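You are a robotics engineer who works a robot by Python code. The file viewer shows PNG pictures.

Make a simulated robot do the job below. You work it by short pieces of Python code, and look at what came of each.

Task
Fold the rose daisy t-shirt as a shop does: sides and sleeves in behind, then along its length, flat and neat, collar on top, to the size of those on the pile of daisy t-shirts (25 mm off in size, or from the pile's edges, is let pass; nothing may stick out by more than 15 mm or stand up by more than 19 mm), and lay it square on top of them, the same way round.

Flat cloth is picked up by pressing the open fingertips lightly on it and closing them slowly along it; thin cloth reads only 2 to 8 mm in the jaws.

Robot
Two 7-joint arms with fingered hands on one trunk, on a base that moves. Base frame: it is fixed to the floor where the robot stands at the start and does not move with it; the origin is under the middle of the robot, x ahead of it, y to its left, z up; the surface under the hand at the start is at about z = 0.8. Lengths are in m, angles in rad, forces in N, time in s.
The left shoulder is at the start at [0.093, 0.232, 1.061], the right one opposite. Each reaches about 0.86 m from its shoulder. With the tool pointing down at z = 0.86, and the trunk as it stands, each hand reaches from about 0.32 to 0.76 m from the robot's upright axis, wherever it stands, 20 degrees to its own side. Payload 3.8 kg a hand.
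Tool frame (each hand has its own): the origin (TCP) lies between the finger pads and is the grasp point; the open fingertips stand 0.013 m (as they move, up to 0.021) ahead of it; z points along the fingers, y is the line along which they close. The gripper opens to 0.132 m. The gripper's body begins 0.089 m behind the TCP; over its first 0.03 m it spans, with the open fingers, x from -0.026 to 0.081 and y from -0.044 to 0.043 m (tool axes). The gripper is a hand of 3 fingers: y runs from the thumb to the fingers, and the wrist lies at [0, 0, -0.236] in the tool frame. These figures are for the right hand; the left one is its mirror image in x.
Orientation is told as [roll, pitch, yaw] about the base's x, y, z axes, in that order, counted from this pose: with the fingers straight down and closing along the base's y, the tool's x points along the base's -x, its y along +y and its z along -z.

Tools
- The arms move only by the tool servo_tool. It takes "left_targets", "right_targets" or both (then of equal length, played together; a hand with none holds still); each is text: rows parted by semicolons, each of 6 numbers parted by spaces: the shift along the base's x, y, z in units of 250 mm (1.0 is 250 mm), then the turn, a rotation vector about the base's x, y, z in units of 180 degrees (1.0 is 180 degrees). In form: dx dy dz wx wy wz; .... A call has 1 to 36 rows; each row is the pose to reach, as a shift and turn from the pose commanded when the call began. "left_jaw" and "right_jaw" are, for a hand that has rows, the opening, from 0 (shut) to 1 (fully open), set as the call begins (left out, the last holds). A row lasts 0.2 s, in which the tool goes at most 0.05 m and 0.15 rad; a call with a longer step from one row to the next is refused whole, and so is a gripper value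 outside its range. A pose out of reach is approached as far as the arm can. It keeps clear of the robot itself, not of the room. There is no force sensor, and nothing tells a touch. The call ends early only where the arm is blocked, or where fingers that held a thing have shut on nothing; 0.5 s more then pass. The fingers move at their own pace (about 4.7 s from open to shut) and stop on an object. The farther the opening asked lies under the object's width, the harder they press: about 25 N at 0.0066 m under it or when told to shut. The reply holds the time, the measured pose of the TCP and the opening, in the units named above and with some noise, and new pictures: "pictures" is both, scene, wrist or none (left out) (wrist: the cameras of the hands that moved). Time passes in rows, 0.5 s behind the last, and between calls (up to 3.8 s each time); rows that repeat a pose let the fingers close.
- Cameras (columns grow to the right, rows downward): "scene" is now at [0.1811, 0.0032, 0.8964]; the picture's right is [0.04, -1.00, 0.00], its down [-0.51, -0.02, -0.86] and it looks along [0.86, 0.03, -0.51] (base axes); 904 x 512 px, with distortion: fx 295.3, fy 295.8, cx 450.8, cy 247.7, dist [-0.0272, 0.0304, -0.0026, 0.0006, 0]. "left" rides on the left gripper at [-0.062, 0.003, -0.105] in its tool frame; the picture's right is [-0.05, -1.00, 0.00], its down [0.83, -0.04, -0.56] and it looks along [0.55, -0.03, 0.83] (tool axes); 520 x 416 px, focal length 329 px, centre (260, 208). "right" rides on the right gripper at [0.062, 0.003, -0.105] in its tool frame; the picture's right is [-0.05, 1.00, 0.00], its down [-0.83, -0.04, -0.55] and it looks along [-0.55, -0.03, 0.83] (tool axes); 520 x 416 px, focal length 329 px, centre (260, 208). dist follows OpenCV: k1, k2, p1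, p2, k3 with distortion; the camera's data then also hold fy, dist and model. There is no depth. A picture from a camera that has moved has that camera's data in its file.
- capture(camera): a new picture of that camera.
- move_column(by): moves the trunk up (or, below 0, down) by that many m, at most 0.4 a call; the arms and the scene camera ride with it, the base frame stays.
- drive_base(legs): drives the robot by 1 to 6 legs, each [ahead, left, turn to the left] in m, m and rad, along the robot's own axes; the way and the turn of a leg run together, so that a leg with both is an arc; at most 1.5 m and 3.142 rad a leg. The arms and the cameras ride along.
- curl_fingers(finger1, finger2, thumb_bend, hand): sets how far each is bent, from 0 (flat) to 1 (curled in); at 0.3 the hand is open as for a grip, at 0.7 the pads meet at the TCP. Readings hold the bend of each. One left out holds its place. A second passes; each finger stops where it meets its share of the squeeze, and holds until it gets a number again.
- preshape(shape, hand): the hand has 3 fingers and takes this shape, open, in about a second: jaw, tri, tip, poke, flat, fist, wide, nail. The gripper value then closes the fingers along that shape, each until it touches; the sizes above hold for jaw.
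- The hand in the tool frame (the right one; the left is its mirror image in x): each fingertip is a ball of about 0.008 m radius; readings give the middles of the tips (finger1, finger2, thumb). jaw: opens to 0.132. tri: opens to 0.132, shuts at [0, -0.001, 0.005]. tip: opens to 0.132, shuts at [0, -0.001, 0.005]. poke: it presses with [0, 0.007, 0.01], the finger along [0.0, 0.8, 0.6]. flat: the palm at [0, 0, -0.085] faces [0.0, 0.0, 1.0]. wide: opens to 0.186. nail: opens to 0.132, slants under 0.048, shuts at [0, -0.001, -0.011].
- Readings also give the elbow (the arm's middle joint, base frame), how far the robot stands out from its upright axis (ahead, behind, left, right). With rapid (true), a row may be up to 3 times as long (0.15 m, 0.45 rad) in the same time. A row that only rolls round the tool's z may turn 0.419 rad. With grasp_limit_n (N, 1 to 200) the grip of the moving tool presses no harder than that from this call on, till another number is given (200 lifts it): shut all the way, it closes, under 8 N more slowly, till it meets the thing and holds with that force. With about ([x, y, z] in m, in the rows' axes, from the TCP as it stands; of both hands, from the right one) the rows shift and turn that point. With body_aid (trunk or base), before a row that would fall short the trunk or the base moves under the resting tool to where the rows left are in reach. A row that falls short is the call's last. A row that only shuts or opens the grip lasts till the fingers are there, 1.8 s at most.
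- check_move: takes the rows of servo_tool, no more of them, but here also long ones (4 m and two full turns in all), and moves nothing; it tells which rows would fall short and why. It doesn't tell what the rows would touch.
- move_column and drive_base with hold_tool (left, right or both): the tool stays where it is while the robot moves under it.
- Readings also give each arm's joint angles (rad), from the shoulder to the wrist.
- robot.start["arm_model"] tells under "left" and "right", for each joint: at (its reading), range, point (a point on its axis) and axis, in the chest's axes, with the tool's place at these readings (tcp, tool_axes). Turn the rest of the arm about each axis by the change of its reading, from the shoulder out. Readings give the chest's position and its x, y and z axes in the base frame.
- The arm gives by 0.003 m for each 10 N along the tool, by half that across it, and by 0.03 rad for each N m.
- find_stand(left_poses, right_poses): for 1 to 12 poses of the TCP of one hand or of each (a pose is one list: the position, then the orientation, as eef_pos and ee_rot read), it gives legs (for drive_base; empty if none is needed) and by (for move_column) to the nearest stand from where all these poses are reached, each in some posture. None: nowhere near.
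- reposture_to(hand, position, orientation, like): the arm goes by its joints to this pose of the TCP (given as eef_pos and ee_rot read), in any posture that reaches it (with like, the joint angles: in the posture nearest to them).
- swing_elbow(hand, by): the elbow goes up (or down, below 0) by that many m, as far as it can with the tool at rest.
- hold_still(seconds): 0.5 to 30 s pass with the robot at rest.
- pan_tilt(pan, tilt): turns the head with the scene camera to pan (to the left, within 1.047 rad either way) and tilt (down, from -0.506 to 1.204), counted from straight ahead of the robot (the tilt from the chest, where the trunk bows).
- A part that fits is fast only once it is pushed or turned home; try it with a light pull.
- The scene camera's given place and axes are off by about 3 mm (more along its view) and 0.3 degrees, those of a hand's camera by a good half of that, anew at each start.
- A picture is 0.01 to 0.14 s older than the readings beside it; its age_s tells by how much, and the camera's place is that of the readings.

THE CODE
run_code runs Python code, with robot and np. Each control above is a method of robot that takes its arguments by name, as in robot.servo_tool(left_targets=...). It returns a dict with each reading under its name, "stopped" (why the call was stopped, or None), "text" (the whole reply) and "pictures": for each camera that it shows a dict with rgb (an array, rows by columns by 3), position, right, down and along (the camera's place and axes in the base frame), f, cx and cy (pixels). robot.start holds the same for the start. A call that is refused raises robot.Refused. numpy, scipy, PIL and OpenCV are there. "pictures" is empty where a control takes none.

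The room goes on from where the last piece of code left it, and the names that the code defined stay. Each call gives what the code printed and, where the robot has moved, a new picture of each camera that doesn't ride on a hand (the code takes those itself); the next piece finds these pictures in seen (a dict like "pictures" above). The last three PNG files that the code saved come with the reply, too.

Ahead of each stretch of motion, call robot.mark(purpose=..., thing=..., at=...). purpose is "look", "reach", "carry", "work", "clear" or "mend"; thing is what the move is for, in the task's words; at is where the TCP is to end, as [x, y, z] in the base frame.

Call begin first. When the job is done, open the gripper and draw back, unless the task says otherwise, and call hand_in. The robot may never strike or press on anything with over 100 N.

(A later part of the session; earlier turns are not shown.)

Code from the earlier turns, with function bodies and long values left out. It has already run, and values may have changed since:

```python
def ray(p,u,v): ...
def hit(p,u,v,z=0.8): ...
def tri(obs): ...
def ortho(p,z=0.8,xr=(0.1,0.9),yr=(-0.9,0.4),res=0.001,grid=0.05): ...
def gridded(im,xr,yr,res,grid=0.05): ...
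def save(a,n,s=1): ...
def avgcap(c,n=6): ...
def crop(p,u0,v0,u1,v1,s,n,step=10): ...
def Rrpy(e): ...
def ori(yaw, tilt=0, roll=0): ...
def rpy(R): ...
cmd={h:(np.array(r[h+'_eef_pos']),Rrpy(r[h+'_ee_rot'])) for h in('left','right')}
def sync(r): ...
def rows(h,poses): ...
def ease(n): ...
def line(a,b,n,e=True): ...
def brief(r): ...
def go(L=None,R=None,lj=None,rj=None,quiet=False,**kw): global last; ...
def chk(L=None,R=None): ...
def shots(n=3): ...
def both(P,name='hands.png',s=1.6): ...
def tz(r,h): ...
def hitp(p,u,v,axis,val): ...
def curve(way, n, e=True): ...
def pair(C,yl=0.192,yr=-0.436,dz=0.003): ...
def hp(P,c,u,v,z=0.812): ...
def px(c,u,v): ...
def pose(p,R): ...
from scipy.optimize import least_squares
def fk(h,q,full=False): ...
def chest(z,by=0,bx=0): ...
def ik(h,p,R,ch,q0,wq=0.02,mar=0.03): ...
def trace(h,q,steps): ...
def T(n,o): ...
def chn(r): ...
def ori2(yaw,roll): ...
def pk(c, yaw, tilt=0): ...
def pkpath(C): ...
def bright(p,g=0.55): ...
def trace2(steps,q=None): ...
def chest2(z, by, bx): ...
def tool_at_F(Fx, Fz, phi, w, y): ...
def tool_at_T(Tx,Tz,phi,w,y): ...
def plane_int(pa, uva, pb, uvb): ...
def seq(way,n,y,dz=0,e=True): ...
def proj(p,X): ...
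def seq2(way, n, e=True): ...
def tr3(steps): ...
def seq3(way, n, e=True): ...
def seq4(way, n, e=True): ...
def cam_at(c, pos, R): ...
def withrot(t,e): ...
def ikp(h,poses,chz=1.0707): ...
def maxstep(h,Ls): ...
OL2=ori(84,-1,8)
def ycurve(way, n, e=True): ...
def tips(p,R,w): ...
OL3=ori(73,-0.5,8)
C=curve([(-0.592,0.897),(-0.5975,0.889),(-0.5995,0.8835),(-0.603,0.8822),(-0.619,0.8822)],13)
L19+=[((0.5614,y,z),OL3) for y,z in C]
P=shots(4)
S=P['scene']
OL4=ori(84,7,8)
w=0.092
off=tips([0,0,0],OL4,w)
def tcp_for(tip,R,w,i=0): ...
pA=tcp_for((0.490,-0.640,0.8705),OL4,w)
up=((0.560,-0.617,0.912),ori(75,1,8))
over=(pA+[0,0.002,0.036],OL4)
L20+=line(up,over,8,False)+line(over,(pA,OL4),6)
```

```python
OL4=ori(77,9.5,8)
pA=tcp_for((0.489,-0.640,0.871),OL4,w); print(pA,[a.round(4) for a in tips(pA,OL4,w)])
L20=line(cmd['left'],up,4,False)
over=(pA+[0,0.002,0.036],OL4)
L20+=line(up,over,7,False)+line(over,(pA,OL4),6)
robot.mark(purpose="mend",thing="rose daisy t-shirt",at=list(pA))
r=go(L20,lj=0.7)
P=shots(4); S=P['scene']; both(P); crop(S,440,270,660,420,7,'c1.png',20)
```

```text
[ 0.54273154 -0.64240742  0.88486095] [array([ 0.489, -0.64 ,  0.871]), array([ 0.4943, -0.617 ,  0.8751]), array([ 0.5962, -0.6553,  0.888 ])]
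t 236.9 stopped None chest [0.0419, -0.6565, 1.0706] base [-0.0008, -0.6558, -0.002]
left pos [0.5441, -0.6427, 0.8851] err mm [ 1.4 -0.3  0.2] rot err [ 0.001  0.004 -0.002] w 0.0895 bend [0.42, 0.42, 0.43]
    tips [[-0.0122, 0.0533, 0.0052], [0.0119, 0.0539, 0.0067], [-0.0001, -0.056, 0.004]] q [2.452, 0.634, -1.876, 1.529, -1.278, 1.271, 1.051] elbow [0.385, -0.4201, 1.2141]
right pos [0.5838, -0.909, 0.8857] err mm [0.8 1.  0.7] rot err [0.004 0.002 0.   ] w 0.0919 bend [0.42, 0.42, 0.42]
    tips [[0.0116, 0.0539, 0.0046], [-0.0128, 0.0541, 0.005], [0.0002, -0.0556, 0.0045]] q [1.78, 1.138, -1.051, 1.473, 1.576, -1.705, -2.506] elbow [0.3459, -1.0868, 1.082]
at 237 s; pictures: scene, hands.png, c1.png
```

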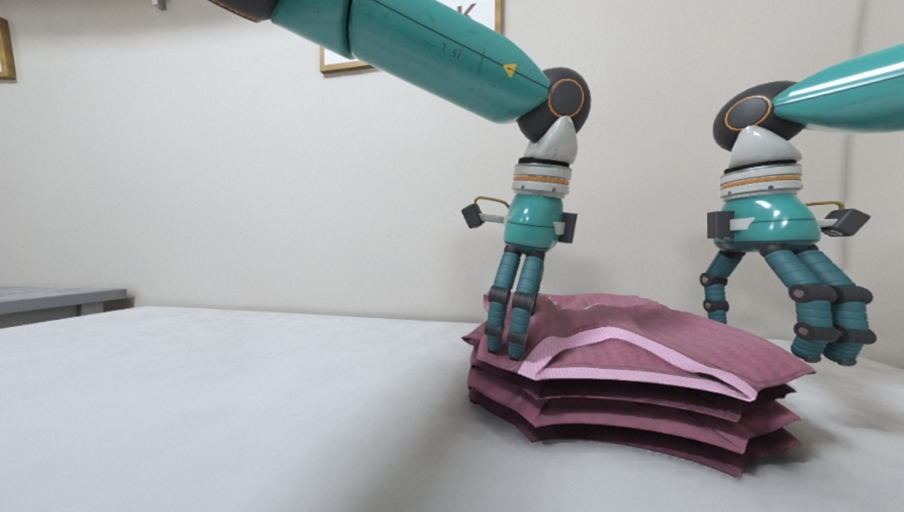

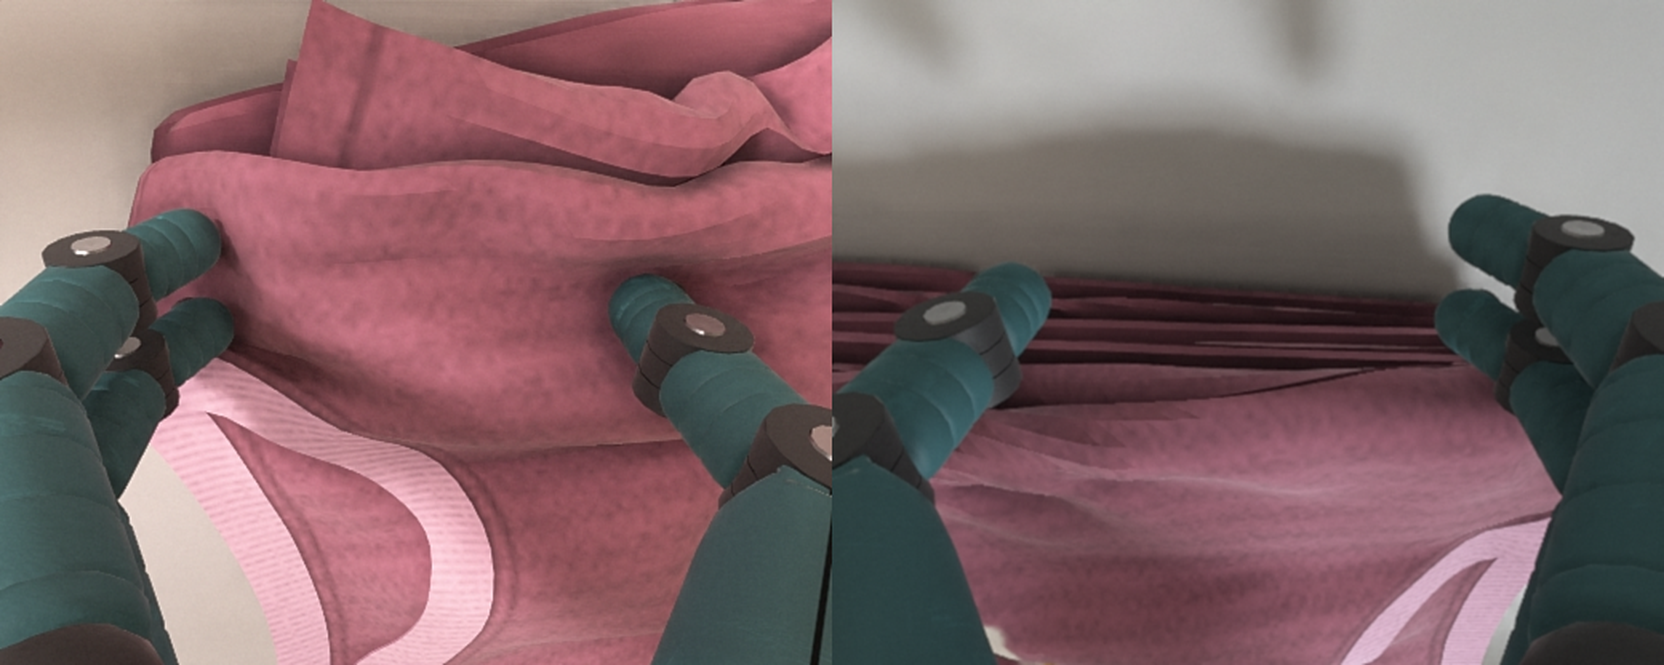

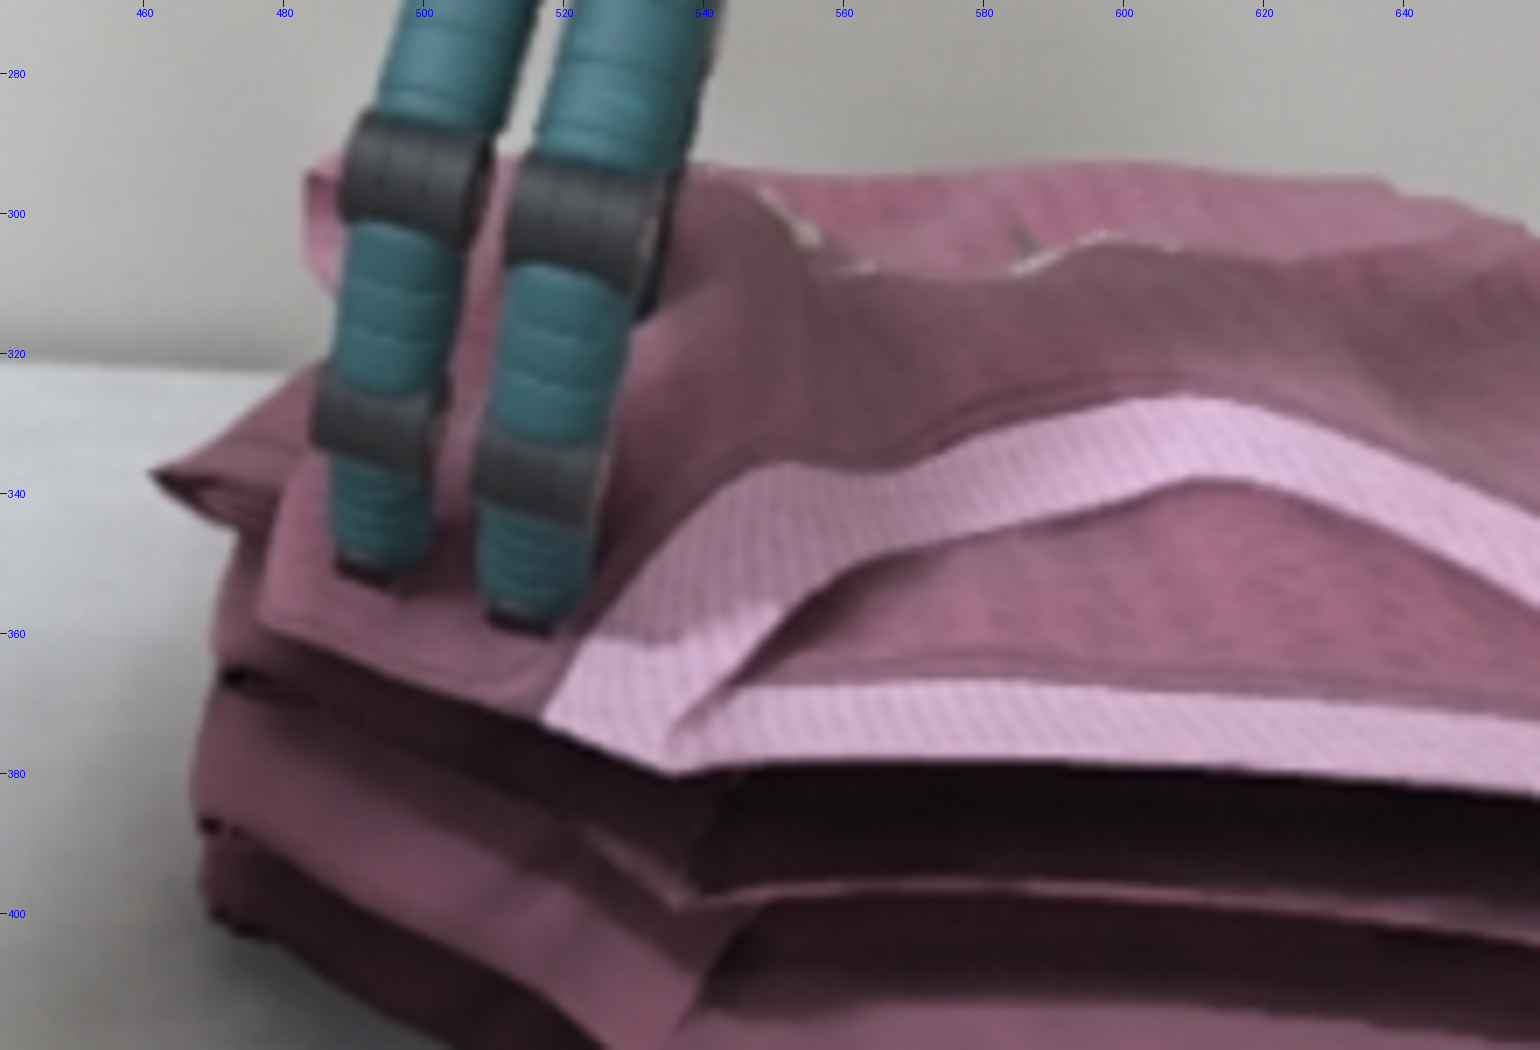

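```python
for u,v in [(318,0),(450,48),(550,80),(670,98),(725,72),(760,75),(830,40)]: print('B edge',[hp(P,'left',u,v,z).round(3)[:2] for z in(0.864,0.872)])
for u,v in [(150,170),(215,151),(350,170),(480,160),(690,186),(830,162)]: print('A edge',[hp(P,'left',u,v,z).round(3)[:2] for z in(0.868,0.878)])
for u,v in [(165,115),(280,88),(470,42),(640,4)]: print('pile edge',[hp(P,'left',u,v,z).round(3)[:2] for z in(0.85,)])
T('hem L',[(P['left'],*px('left',320,0)),(S,460.7,337)])
T('A sh L',[(P['left'],*px('left',148,172)),(S,476.5,358)])
```

```text
B edge [array([ 0.538, -0.578]), array([ 0.538, -0.579])]
B edge [array([ 0.564, -0.592]), array([ 0.563, -0.593])]
B edge [array([ 0.587, -0.604]), array([ 0.584, -0.603])]
B edge [array([ 0.617, -0.614]), array([ 0.612, -0.612])]
B edge [array([ 0.631, -0.61 ]), array([ 0.625, -0.61 ])]
B edge [array([ 0.64 , -0.613]), array([ 0.634, -0.612])]
B edge [array([ 0.658, -0.609]), array([ 0.651, -0.608])]
A edge [array([ 0.492, -0.603]), array([ 0.496, -0.603])]
A edge [array([ 0.507, -0.602]), array([ 0.51 , -0.602])]
A edge [array([ 0.536, -0.613]), array([ 0.536, -0.612])]
A edge [array([ 0.567, -0.617]), array([ 0.564, -0.616])]
A edge [array([ 0.62 , -0.635]), array([ 0.614, -0.632])]
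A edge [array([ 0.659, -0.638]), array([ 0.649, -0.635])]
pile edge [array([ 0.495, -0.593])]
pile edge [array([ 0.524, -0.592])]
pile edge [array([ 0.572, -0.591])]
pile edge [array([ 0.617, -0.591])]
hem L [ 0.5383 -0.5791  0.8637] [0.0011, 0.0011]
A sh L [ 0.4883 -0.6046  0.8578] [0.0005, 0.0005]
at 237 s; pictures: none, as the robot has not moved
```

```python
OL5=ori(88,-3,0)
pB=tcp_for((0.558,-0.604,0.873),OL5,w,2); pC=tcp_for((0.533,-0.6035,0.873),OL5,w,2); print(pB,[a.round(4) for a in tips(pB,OL5,w)])
up=(cmd['left'][0]+[0,0.003,0.03],OL4); over=(pB+[0,0,0.032],OL5)
L21=line(cmd['left'],up,3,False)+line(up,over,5,False)+line(over,(pB,OL5),5)+line((pB,OL5),(pC,OL5),7)
print(maxstep('left',L21)); chk(L21)
robot.mark(purpose="mend",thing="rose daisy t-shirt",at=list(pC))
r=go(L21)
P=shots(4); S=P['scene']; both(P); crop(S,440,270,660,420,7,'c1.png',20)
```

```text
[ 0.50331818 -0.60208053  0.87987124] [array([ 0.4487, -0.6122,  0.8777]), array([ 0.4496, -0.5882,  0.8777]), array([ 0.558, -0.604,  0.873])]
(np.float64(0.010873174510767596), np.float64(0.06533383144603205))
every row is in reach
left fingertips at the last pose, as now bent (base frame): [[0.425, -0.588, 0.877], [0.424, -0.612, 0.876], [0.535, -0.604, 0.872]]
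t 241.5 stopped None chest [0.0421, -0.6562, 1.0698] base [-0.0008, -0.6558, -0.001]
left pos [0.4796, -0.6021, 0.8796] err mm [ 1.3 -0.5 -0.3] rot err [0.004 0.004 0.   ] w 0.0922 bend [0.42, 0.42, 0.42]
    tips [[-0.0122, 0.0533, 0.0052], [0.0119, 0.0539, 0.0067], [-0.0001, -0.056, 0.004]] q [2.419, 0.862, -1.85, 1.749, -1.114, 1.223, 1.183] elbow [0.3749, -0.3458, 1.2132]
right pos [0.5839, -0.909, 0.8857] err mm [0.9 1.  0.7] rot err [0.004 0.002 0.   ] w 0.0919 bend [0.42, 0.42, 0.42]
    tips [[0.0116, 0.0539, 0.0046], [-0.0128, 0.0541, 0.005], [0.0002, -0.0556, 0.0045]] q [1.782, 1.138, -1.049, 1.473, 1.576, -1.707, -2.506] elbow [0.3469, -1.0869, 1.0809]
at 241 s; pictures: scene, hands.png, c1.png
```

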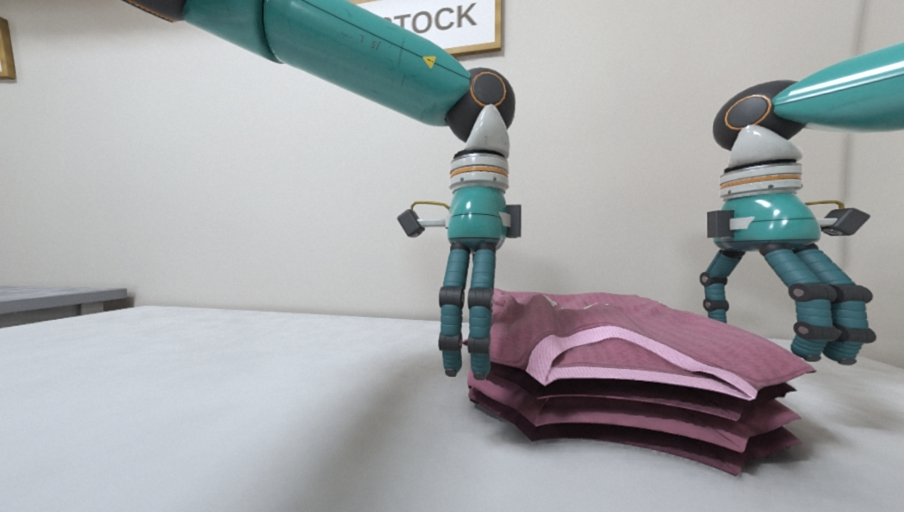

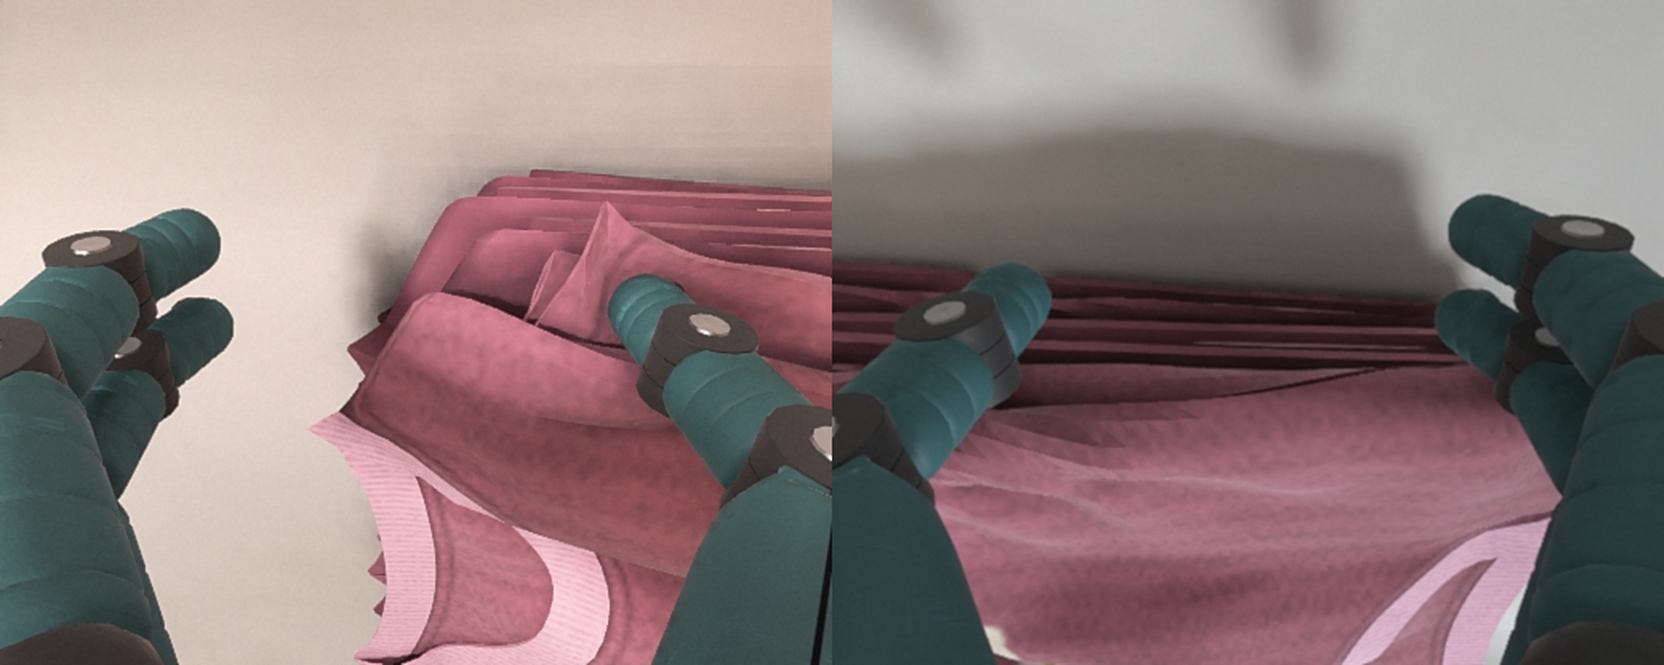

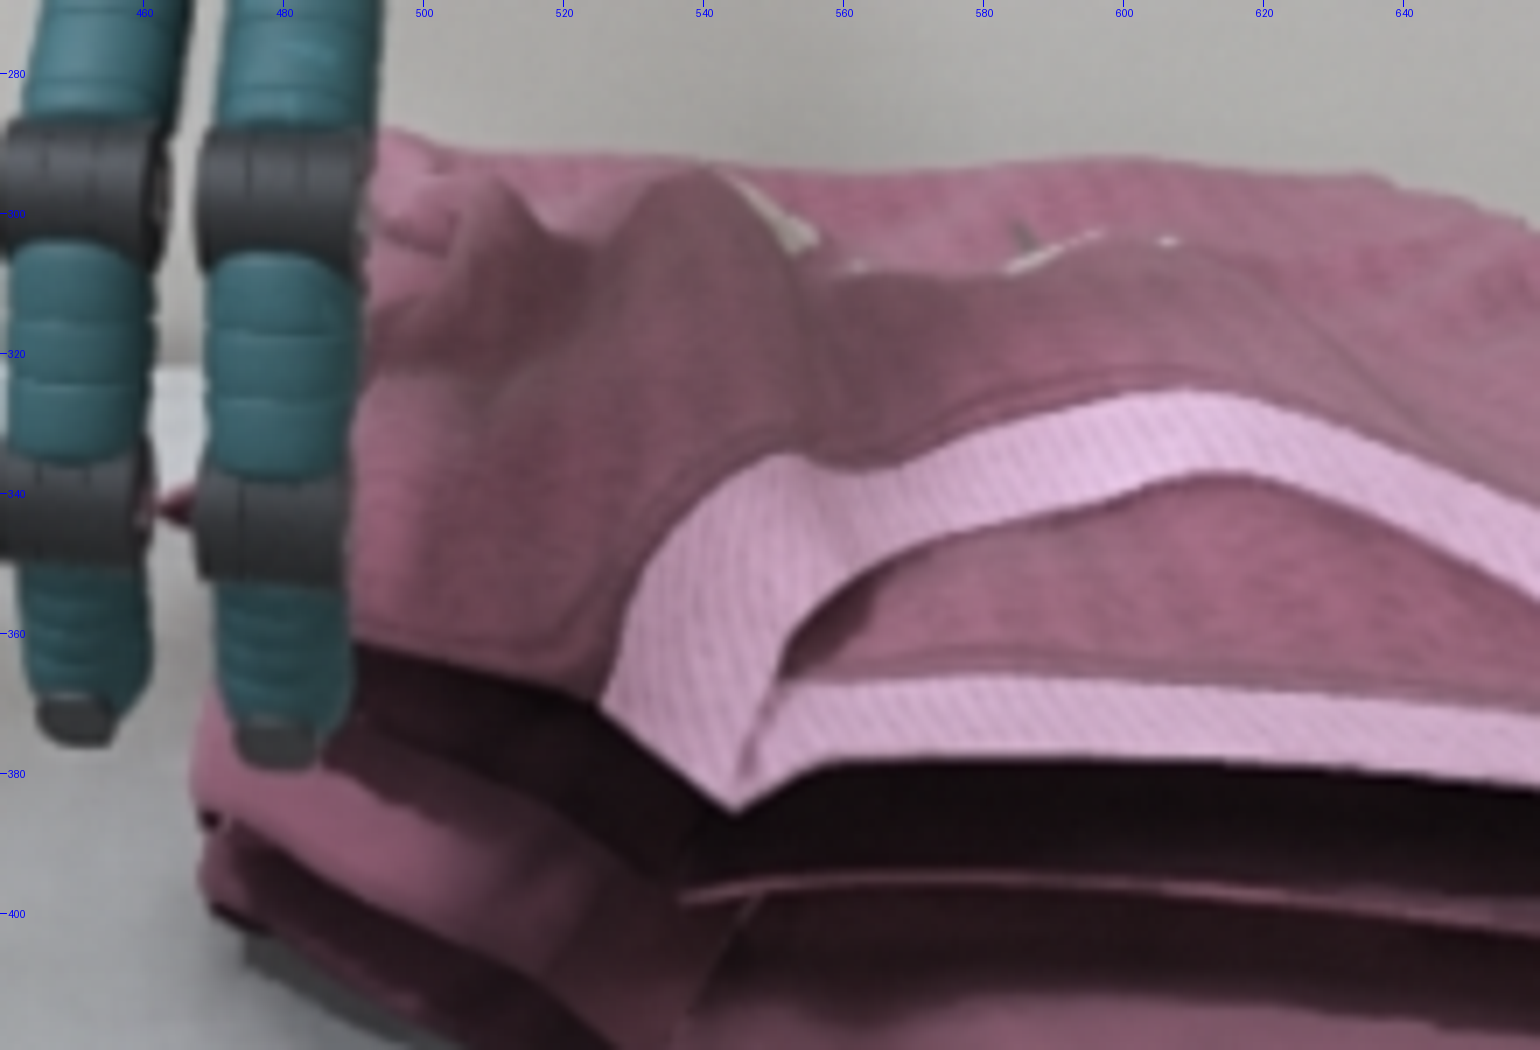

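```python
print('hem',[hp(P,'left',607,202,z).round(3) for z in(0.862,0.868)],'inner hem',hp(P,'left',556,252,0.86).round(3),'A sh',hp(P,'left',418,297,0.862).round(3),'collar tip',hp(P,'left',309,431,0.858).round(3),'pile sh',hp(P,'left',483,234,0.851).round(3), 'A edge',hp(P,'left',620,350,0.875).round(3))
up=(cmd['left'][0]+[0.003,0,0.03],OL5)
OL6=ori(80,5,8)
L22=line(cmd['left'],up,3,False)+line(up,((0.575,-0.625,0.95),OL6),8)
print(maxstep('left',L22))
robot.mark(purpose="mend",thing="rose daisy t-shirt",at=[0.575,-0.645,0.89])
r=go(L22)
P=shots(4); S=P['scene']; both(P); crop(S,440,270,660,420,7,'c1.png',20)
```

```text
hem [array([ 0.523, -0.582,  0.862]), array([ 0.521, -0.58 ,  0.868])] inner hem [ 0.513 -0.596  0.86 ] A sh [ 0.479 -0.61   0.862] collar tip [ 0.444 -0.665  0.858] pile sh [ 0.495 -0.596  0.851] A edge [ 0.53  -0.615  0.875]
(np.float64(0.016134962737234314), np.float64(0.03750161437373129))
t 244.1 stopped None chest [0.0421, -0.6564, 1.0707] base [-0.0008, -0.6557, -0.001]
left pos [0.5758, -0.6259, 0.9502] err mm [ 0.8 -0.9  0.2] rot err [-0.004  0.003 -0.   ] w 0.0919 bend [0.42, 0.42, 0.42]
    tips [[-0.0122, 0.0533, 0.0052], [0.0119, 0.0539, 0.0067], [-0.0003, -0.0557, 0.0037]] q [2.48, 0.642, -1.824, 1.285, -1.143, 1.452, 0.864] elbow [0.3809, -0.4189, 1.2242]
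right pos [0.5839, -0.9089, 0.8857] err mm [0.9 1.1 0.7] rot err [0.004 0.002 0.   ] w 0.0919 bend [0.42, 0.42, 0.42]
    tips [[0.0116, 0.0539, 0.0046], [-0.0128, 0.0541, 0.005], [0.0002, -0.0556, 0.0045]] q [1.778, 1.136, -1.051, 1.473, 1.576, -1.705, -2.506] elbow [0.3458, -1.0861, 1.0819]
at 244 s; pictures: scene, hands.png, c1.png
```

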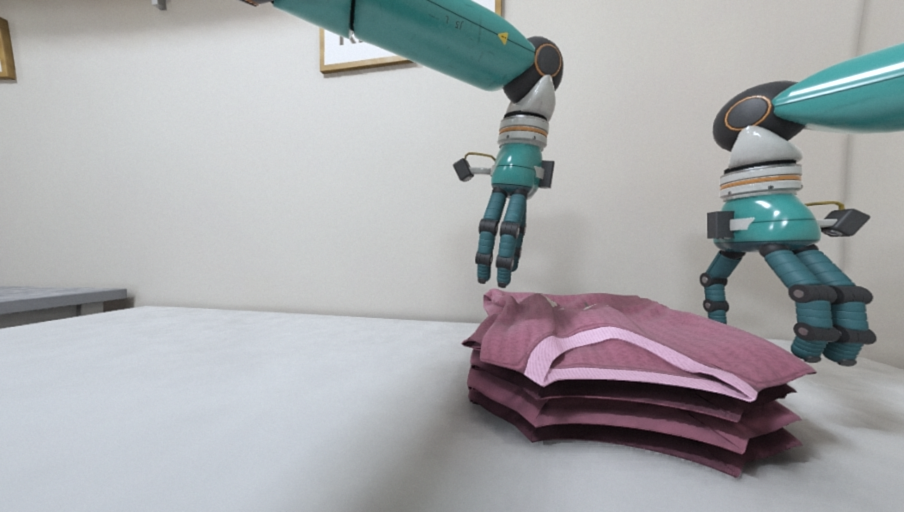

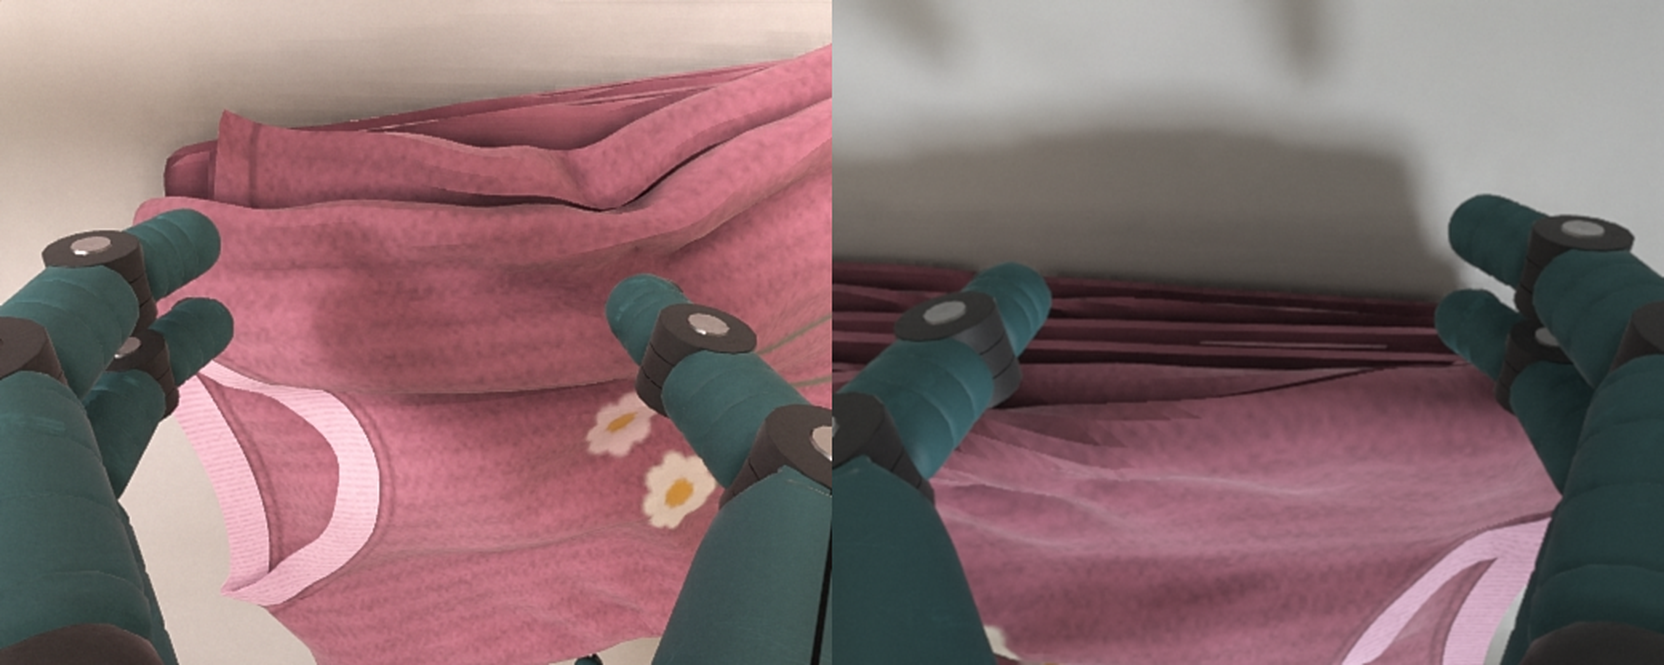

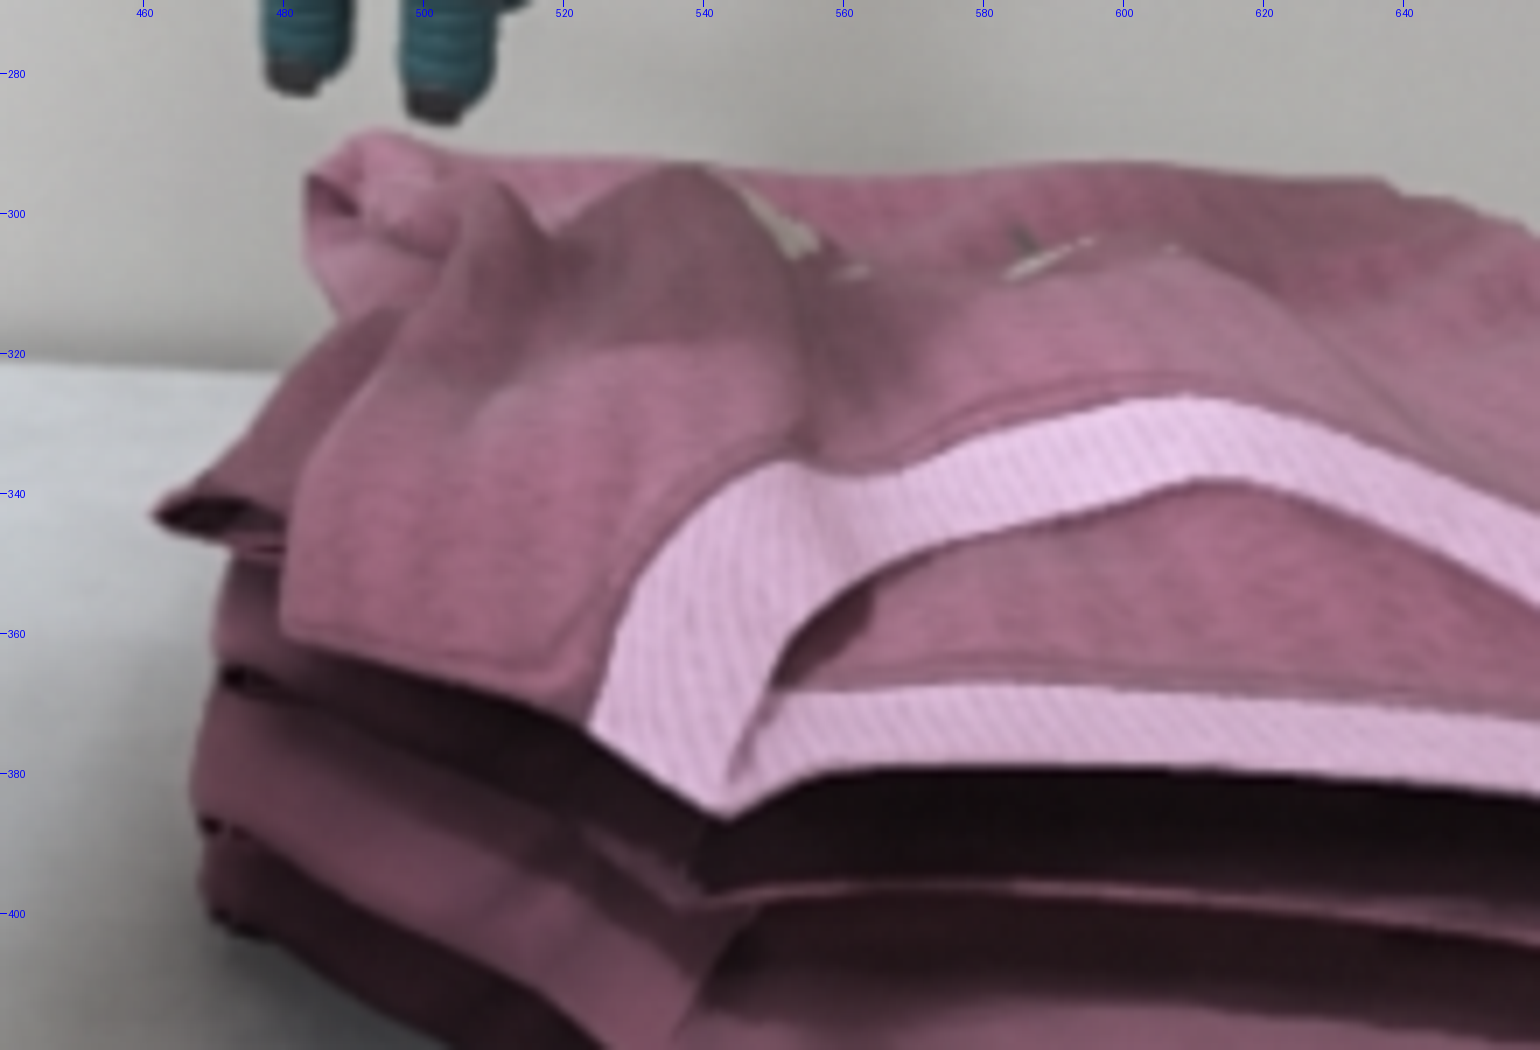

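```python
for u,v in [(226,110),(260,124),(380,132),(480,147),(570,149),(630,122),(720,85),(830,45)]: print('B edge',[hp(P,'left',u,v,z).round(3)[:2] for z in(0.864,0.872)])
for u,v in [(142,203),(260,208),(380,200),(500,204),(600,211),(650,190),(720,145),(830,98)]: print('A edge',[hp(P,'left',u,v,z).round(3)[:2] for z in(0.87,0.88,0.89)])
for u,v in [(350,392),(500,392),(630,380)]: print('ridge',[hp(P,'left',u,v,z).round(3)[:2] for z in(0.89,0.905)])
o=ortho(P['left'],0.875,(0.42,0.78),(-0.78,-0.55),0.0004,0.02); save(o,'c2.png',1.3)
```

```text
B edge [array([ 0.522, -0.581]), array([ 0.524, -0.581])]
B edge [array([ 0.532, -0.586]), array([ 0.534, -0.586])]
B edge [array([ 0.573, -0.595]), array([ 0.573, -0.594])]
B edge [array([ 0.607, -0.605]), array([ 0.606, -0.604])]
B edge [array([ 0.64, -0.61]), array([ 0.638, -0.609])]
B edge [array([ 0.662, -0.604]), array([ 0.658, -0.603])]
B edge [array([ 0.694, -0.596]), array([ 0.689, -0.595])]
B edge [array([ 0.732, -0.588]), array([ 0.725, -0.588])]
A edge [array([ 0.487, -0.606]), array([ 0.491, -0.604]), array([ 0.496, -0.603])]
A edge [array([ 0.526, -0.614]), array([ 0.529, -0.612]), array([ 0.531, -0.61 ])]
A edge [array([ 0.569, -0.617]), array([ 0.569, -0.615]), array([ 0.57 , -0.613])]
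A edge [array([ 0.612, -0.625]), array([ 0.61 , -0.622]), array([ 0.608, -0.62 ])]
A edge [array([ 0.649, -0.633]), array([ 0.645, -0.63 ]), array([ 0.642, -0.627])]
A edge [array([ 0.668, -0.628]), array([ 0.663, -0.625]), array([ 0.658, -0.623])]
A edge [array([ 0.693, -0.615]), array([ 0.686, -0.614]), array([ 0.68 , -0.612])]
A edge [array([ 0.73 , -0.605]), array([ 0.722, -0.604]), array([ 0.714, -0.602])]
ridge [array([ 0.547, -0.682]), array([ 0.549, -0.673])]
ridge [array([ 0.604, -0.692]), array([ 0.601, -0.682])]
ridge [array([ 0.655, -0.696]), array([ 0.648, -0.686])]
at 244 s; pictures: c2.png
```

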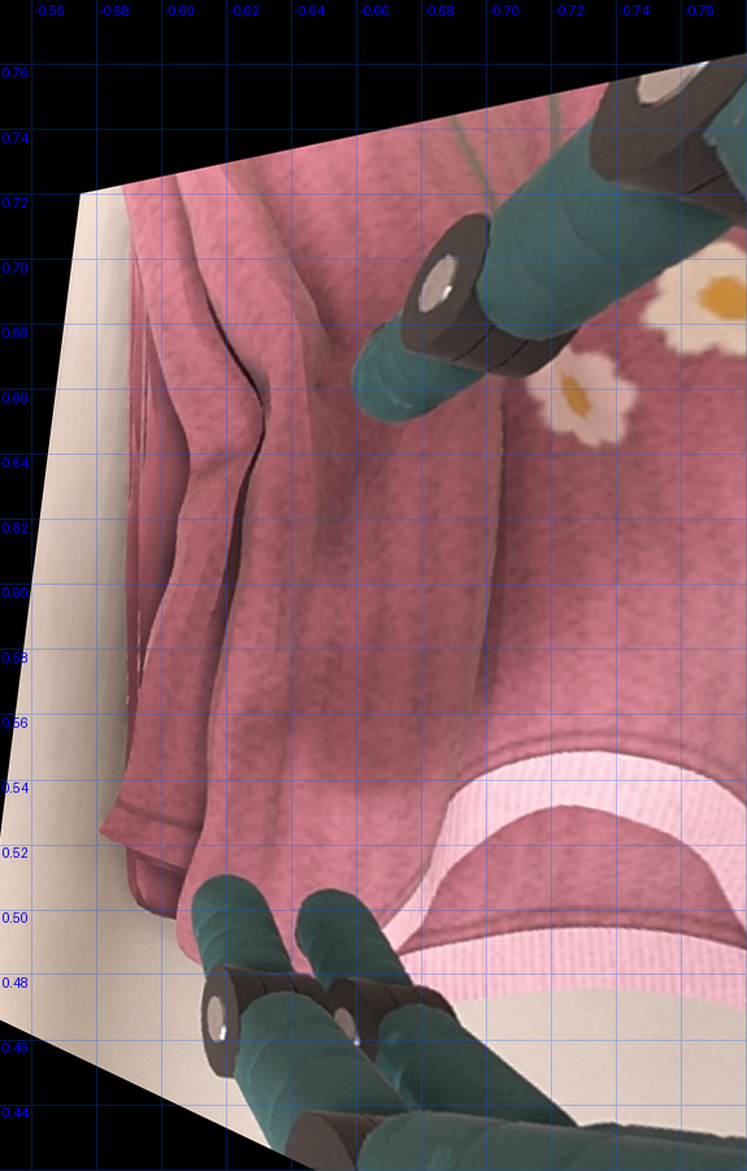

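```python
def pose2(f,t,roll=8,w=0.092):
    # pose that puts the inner fingertip at f and the thumb tip along the line to t
    def res(v):
        R=ori(v[3],v[4],roll); a=tips(v[:3],R,w); d=np.array(t)-np.array(f); d/=np.linalg.norm(d); e=a[2]-a[0]; e/=np.linalg.norm(e)
        return np.r_[a[0]-f,(e-d)*0.1]
    s=least_squares(res,[*((np.array(f)+t)/2),80,0]); return s.x[:3],ori(s.x[3],s.x[4],roll),s.x[3:]
a=pose2((0.538,-0.640,0.885),(0.647,-0.655,0.887)); b=pose2((0.537,-0.622,0.885),(0.647,-0.628,0.886))
print(a[0],a[2],b[0],b[2])
L23=line(cmd['left'],(a[0]+[0,0,0.028],a[1]),4,False)+line((a[0]+[0,0,0.028],a[1]),a[:2],4)+line(a[:2],b[:2],8)
print(maxstep('left',L23))
robot.mark(purpose="mend",thing="rose daisy t-shirt",at=list(b[0]))
r=go(L23)
P=shots(4); S=P['scene']; both(P); crop(S,440,270,660,420,7,'c1.png',20)
```

```text
[ 0.59313922 -0.64221705  0.89130487] [76.10591623  1.61029678] [ 0.59219071 -0.61966949  0.89079262] [80.69827698  0.42745729]
(np.float64(0.00989838615934421), np.float64(0.022524872397254307))
t 247.6 stopped None chest [0.042, -0.6564, 1.0707] base [-0.0008, -0.6557, -0.001]
left pos [0.5928, -0.62, 0.8903] err mm [ 0.6 -0.3 -0.5] rot err [ 0.001  0.002 -0.001] w 0.0922 bend [0.42, 0.42, 0.42]
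    tips [[-0.0122, 0.0533, 0.0052], [0.0119, 0.0539, 0.0067], [-0.0003, -0.0557, 0.0037]] q [2.351, 0.572, -1.834, 1.138, -1.145, 1.443, 0.789] elbow [0.3981, -0.4319, 1.18]
right pos [0.5838, -0.9089, 0.8858] err mm [0.8 1.1 0.8] rot err [0.004 0.002 0.   ] w 0.0919 bend [0.42, 0.42, 0.42]
    tips [[0.0116, 0.0539, 0.0046], [-0.0128, 0.0541, 0.005], [0.0002, -0.0556, 0.0045]] q [1.778, 1.138, -1.051, 1.473, 1.576, -1.703, -2.506] elbow [0.3459, -1.0871, 1.0819]
at 248 s; pictures: scene, hands.png, c1.png
```

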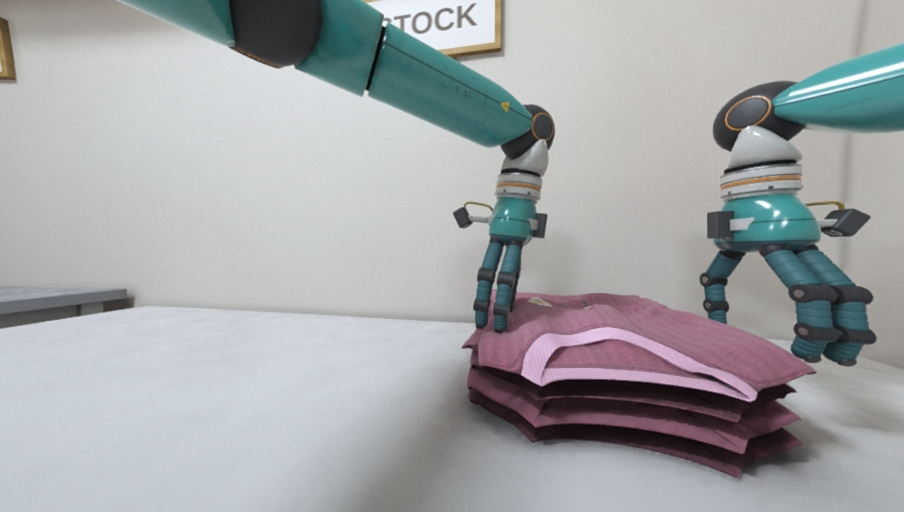

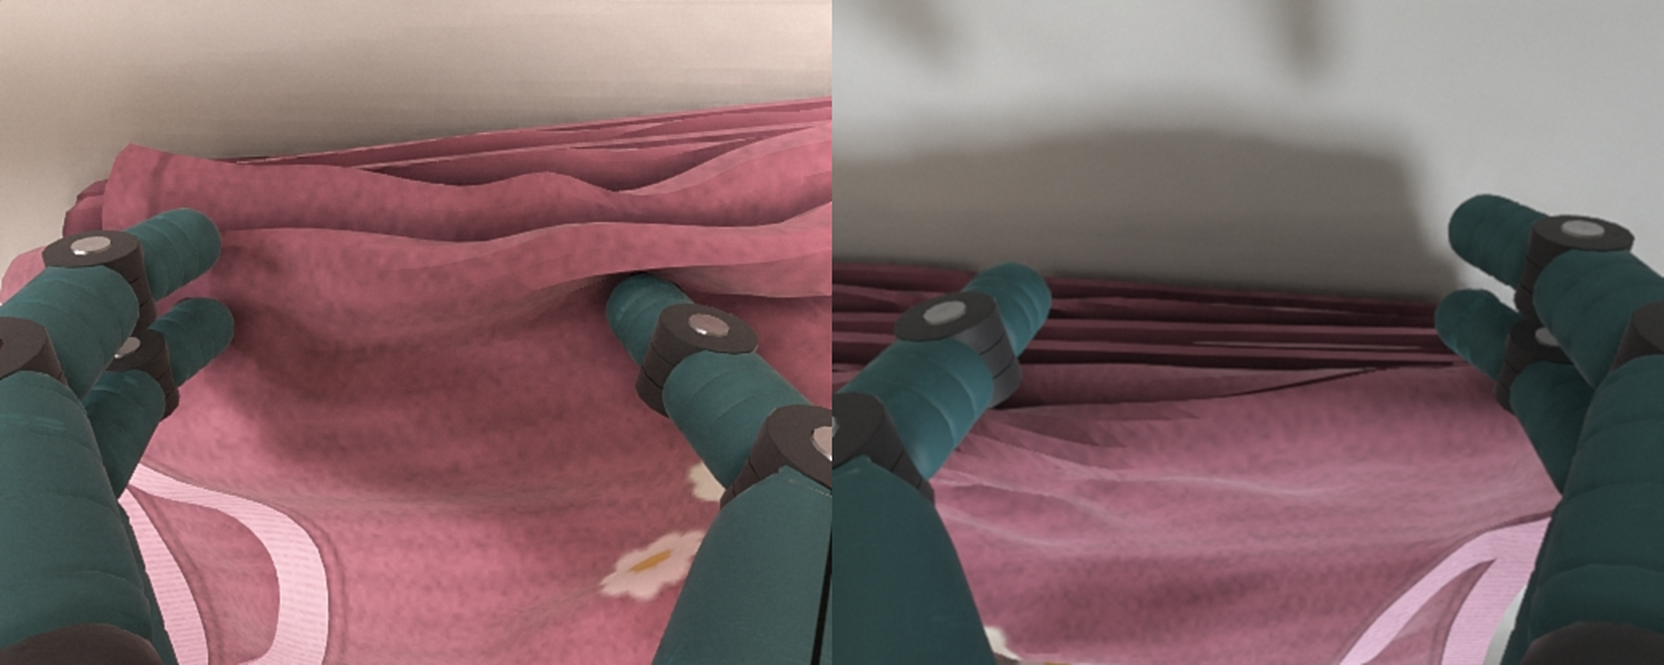

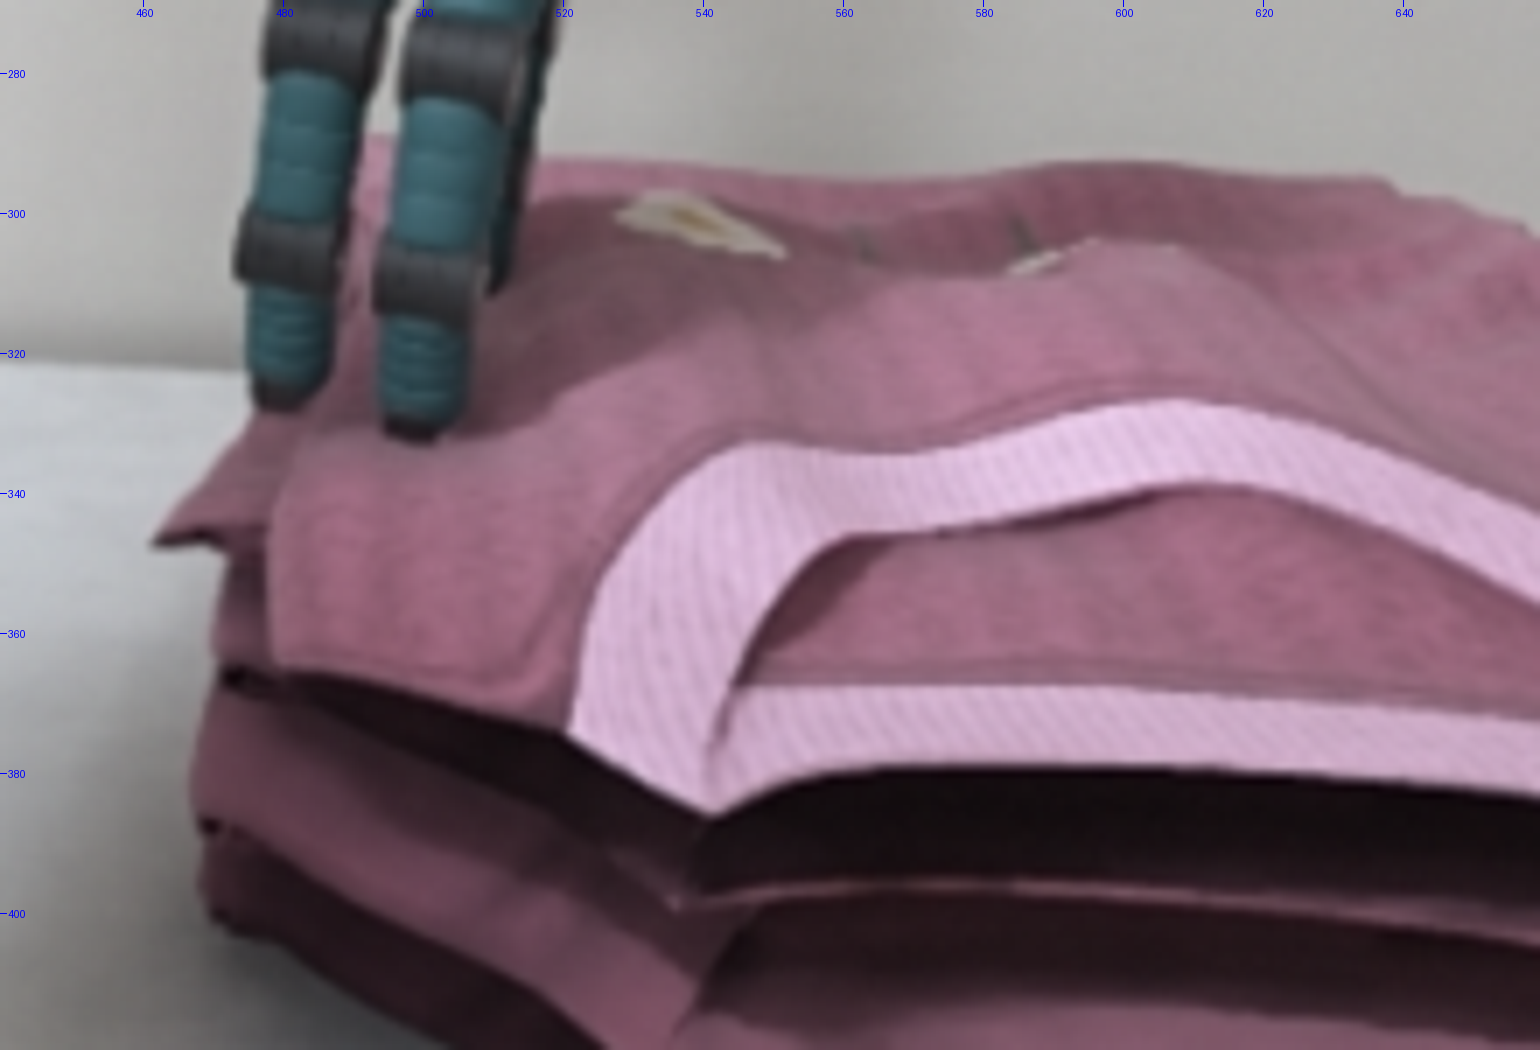

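```python
for u,v in [(131,143),(330,165),(460,185),(550,172),(625,190),(740,150),(830,120)]: print('B edge',[hp(P,'left',u,v,z).round(3)[:2] for z in(0.862,0.87)])
for u,v in [(10,258),(230,230),(340,227),(470,241),(600,222),(780,226),(830,205)]: print('A edge',[hp(P,'left',u,v,z).round(3)[:2] for z in(0.865,0.875,0.885)])
for nm,u,v in [('ridge top',535,297)]:
    print(nm,[hitp(S,u,v,0,x).round(3) for x in(0.62,0.66,0.7)])
print(hit(S,478.5,365,0.86).round(3))
```

```text
B edge [array([ 0.524, -0.58 ]), array([ 0.528, -0.58 ])]
B edge [array([ 0.573, -0.591]), array([ 0.574, -0.59 ])]
B edge [array([ 0.606, -0.6  ]), array([ 0.605, -0.598])]
B edge [array([ 0.629, -0.599]), array([ 0.627, -0.598])]
B edge [array([ 0.648, -0.606]), array([ 0.646, -0.604])]
B edge [array([ 0.676, -0.599]), array([ 0.672, -0.597])]
B edge [array([ 0.697, -0.594]), array([ 0.692, -0.593])]
A edge [array([ 0.482, -0.605]), array([ 0.491, -0.603]), array([ 0.499, -0.601])]
A edge [array([ 0.544, -0.604]), array([ 0.548, -0.602]), array([ 0.552, -0.6  ])]
A edge [array([ 0.573, -0.606]), array([ 0.575, -0.604]), array([ 0.577, -0.602])]
A edge [array([ 0.607, -0.614]), array([ 0.606, -0.611]), array([ 0.606, -0.608])]
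A edge [array([ 0.641, -0.613]), array([ 0.638, -0.61 ]), array([ 0.635, -0.607])]
A edge [array([ 0.688, -0.619]), array([ 0.682, -0.616]), array([ 0.675, -0.612])]
A edge [array([ 0.7  , -0.614]), array([ 0.692, -0.612]), array([ 0.685, -0.609])]
ridge top [array([ 0.62 , -0.675,  0.902]), array([ 0.66 , -0.678,  0.896]), array([ 0.7  , -0.681,  0.89 ])]
[ 0.465 -0.61   0.86 ]
at 248 s; pictures: none, as the robot has not moved
```

```python
c=pose2((0.537,-0.6215,0.8845),(0.647,-0.6275,0.8805)); d=pose2((0.537,-0.607,0.884),(0.647,-0.609,0.8805))
L24=line(b[:2],c[:2],2,False)+line(c[:2],d[:2],7)
r=go(L24)
P=shots(4); S=P['scene']; both(P); crop(S,440,270,660,420,7,'c1.png',20)
```

```text
t 254.0 stopped None chest [0.042, -0.6564, 1.0707] base [-0.0008, -0.6557, -0.001]
left pos [0.5933, -0.6031, 0.887] err mm [ 1.  -0.4 -0.5] rot err [ 0.003  0.004 -0.002] w 0.0922 bend [0.42, 0.42, 0.42]
    tips [[-0.0122, 0.0533, 0.0052], [0.0119, 0.0539, 0.0067], [-0.0003, -0.0557, 0.0037]] q [2.337, 0.59, -1.847, 1.108, -1.112, 1.471, 0.766] elbow [0.3988, -0.426, 1.1771]
right pos [0.5838, -0.909, 0.8857] err mm [0.8 1.  0.7] rot err [0.004 0.002 0.   ] w 0.0919 bend [0.42, 0.42, 0.42]
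    tips [[0.0116, 0.0539, 0.0046], [-0.0128, 0.0541, 0.005], [0.0002, -0.0556, 0.0045]] q [1.778, 1.138, -1.051, 1.473, 1.576, -1.703, -2.506] elbow [0.3459, -1.0871, 1.0819]
at 254 s; pictures: scene, hands.png, c1.png
```

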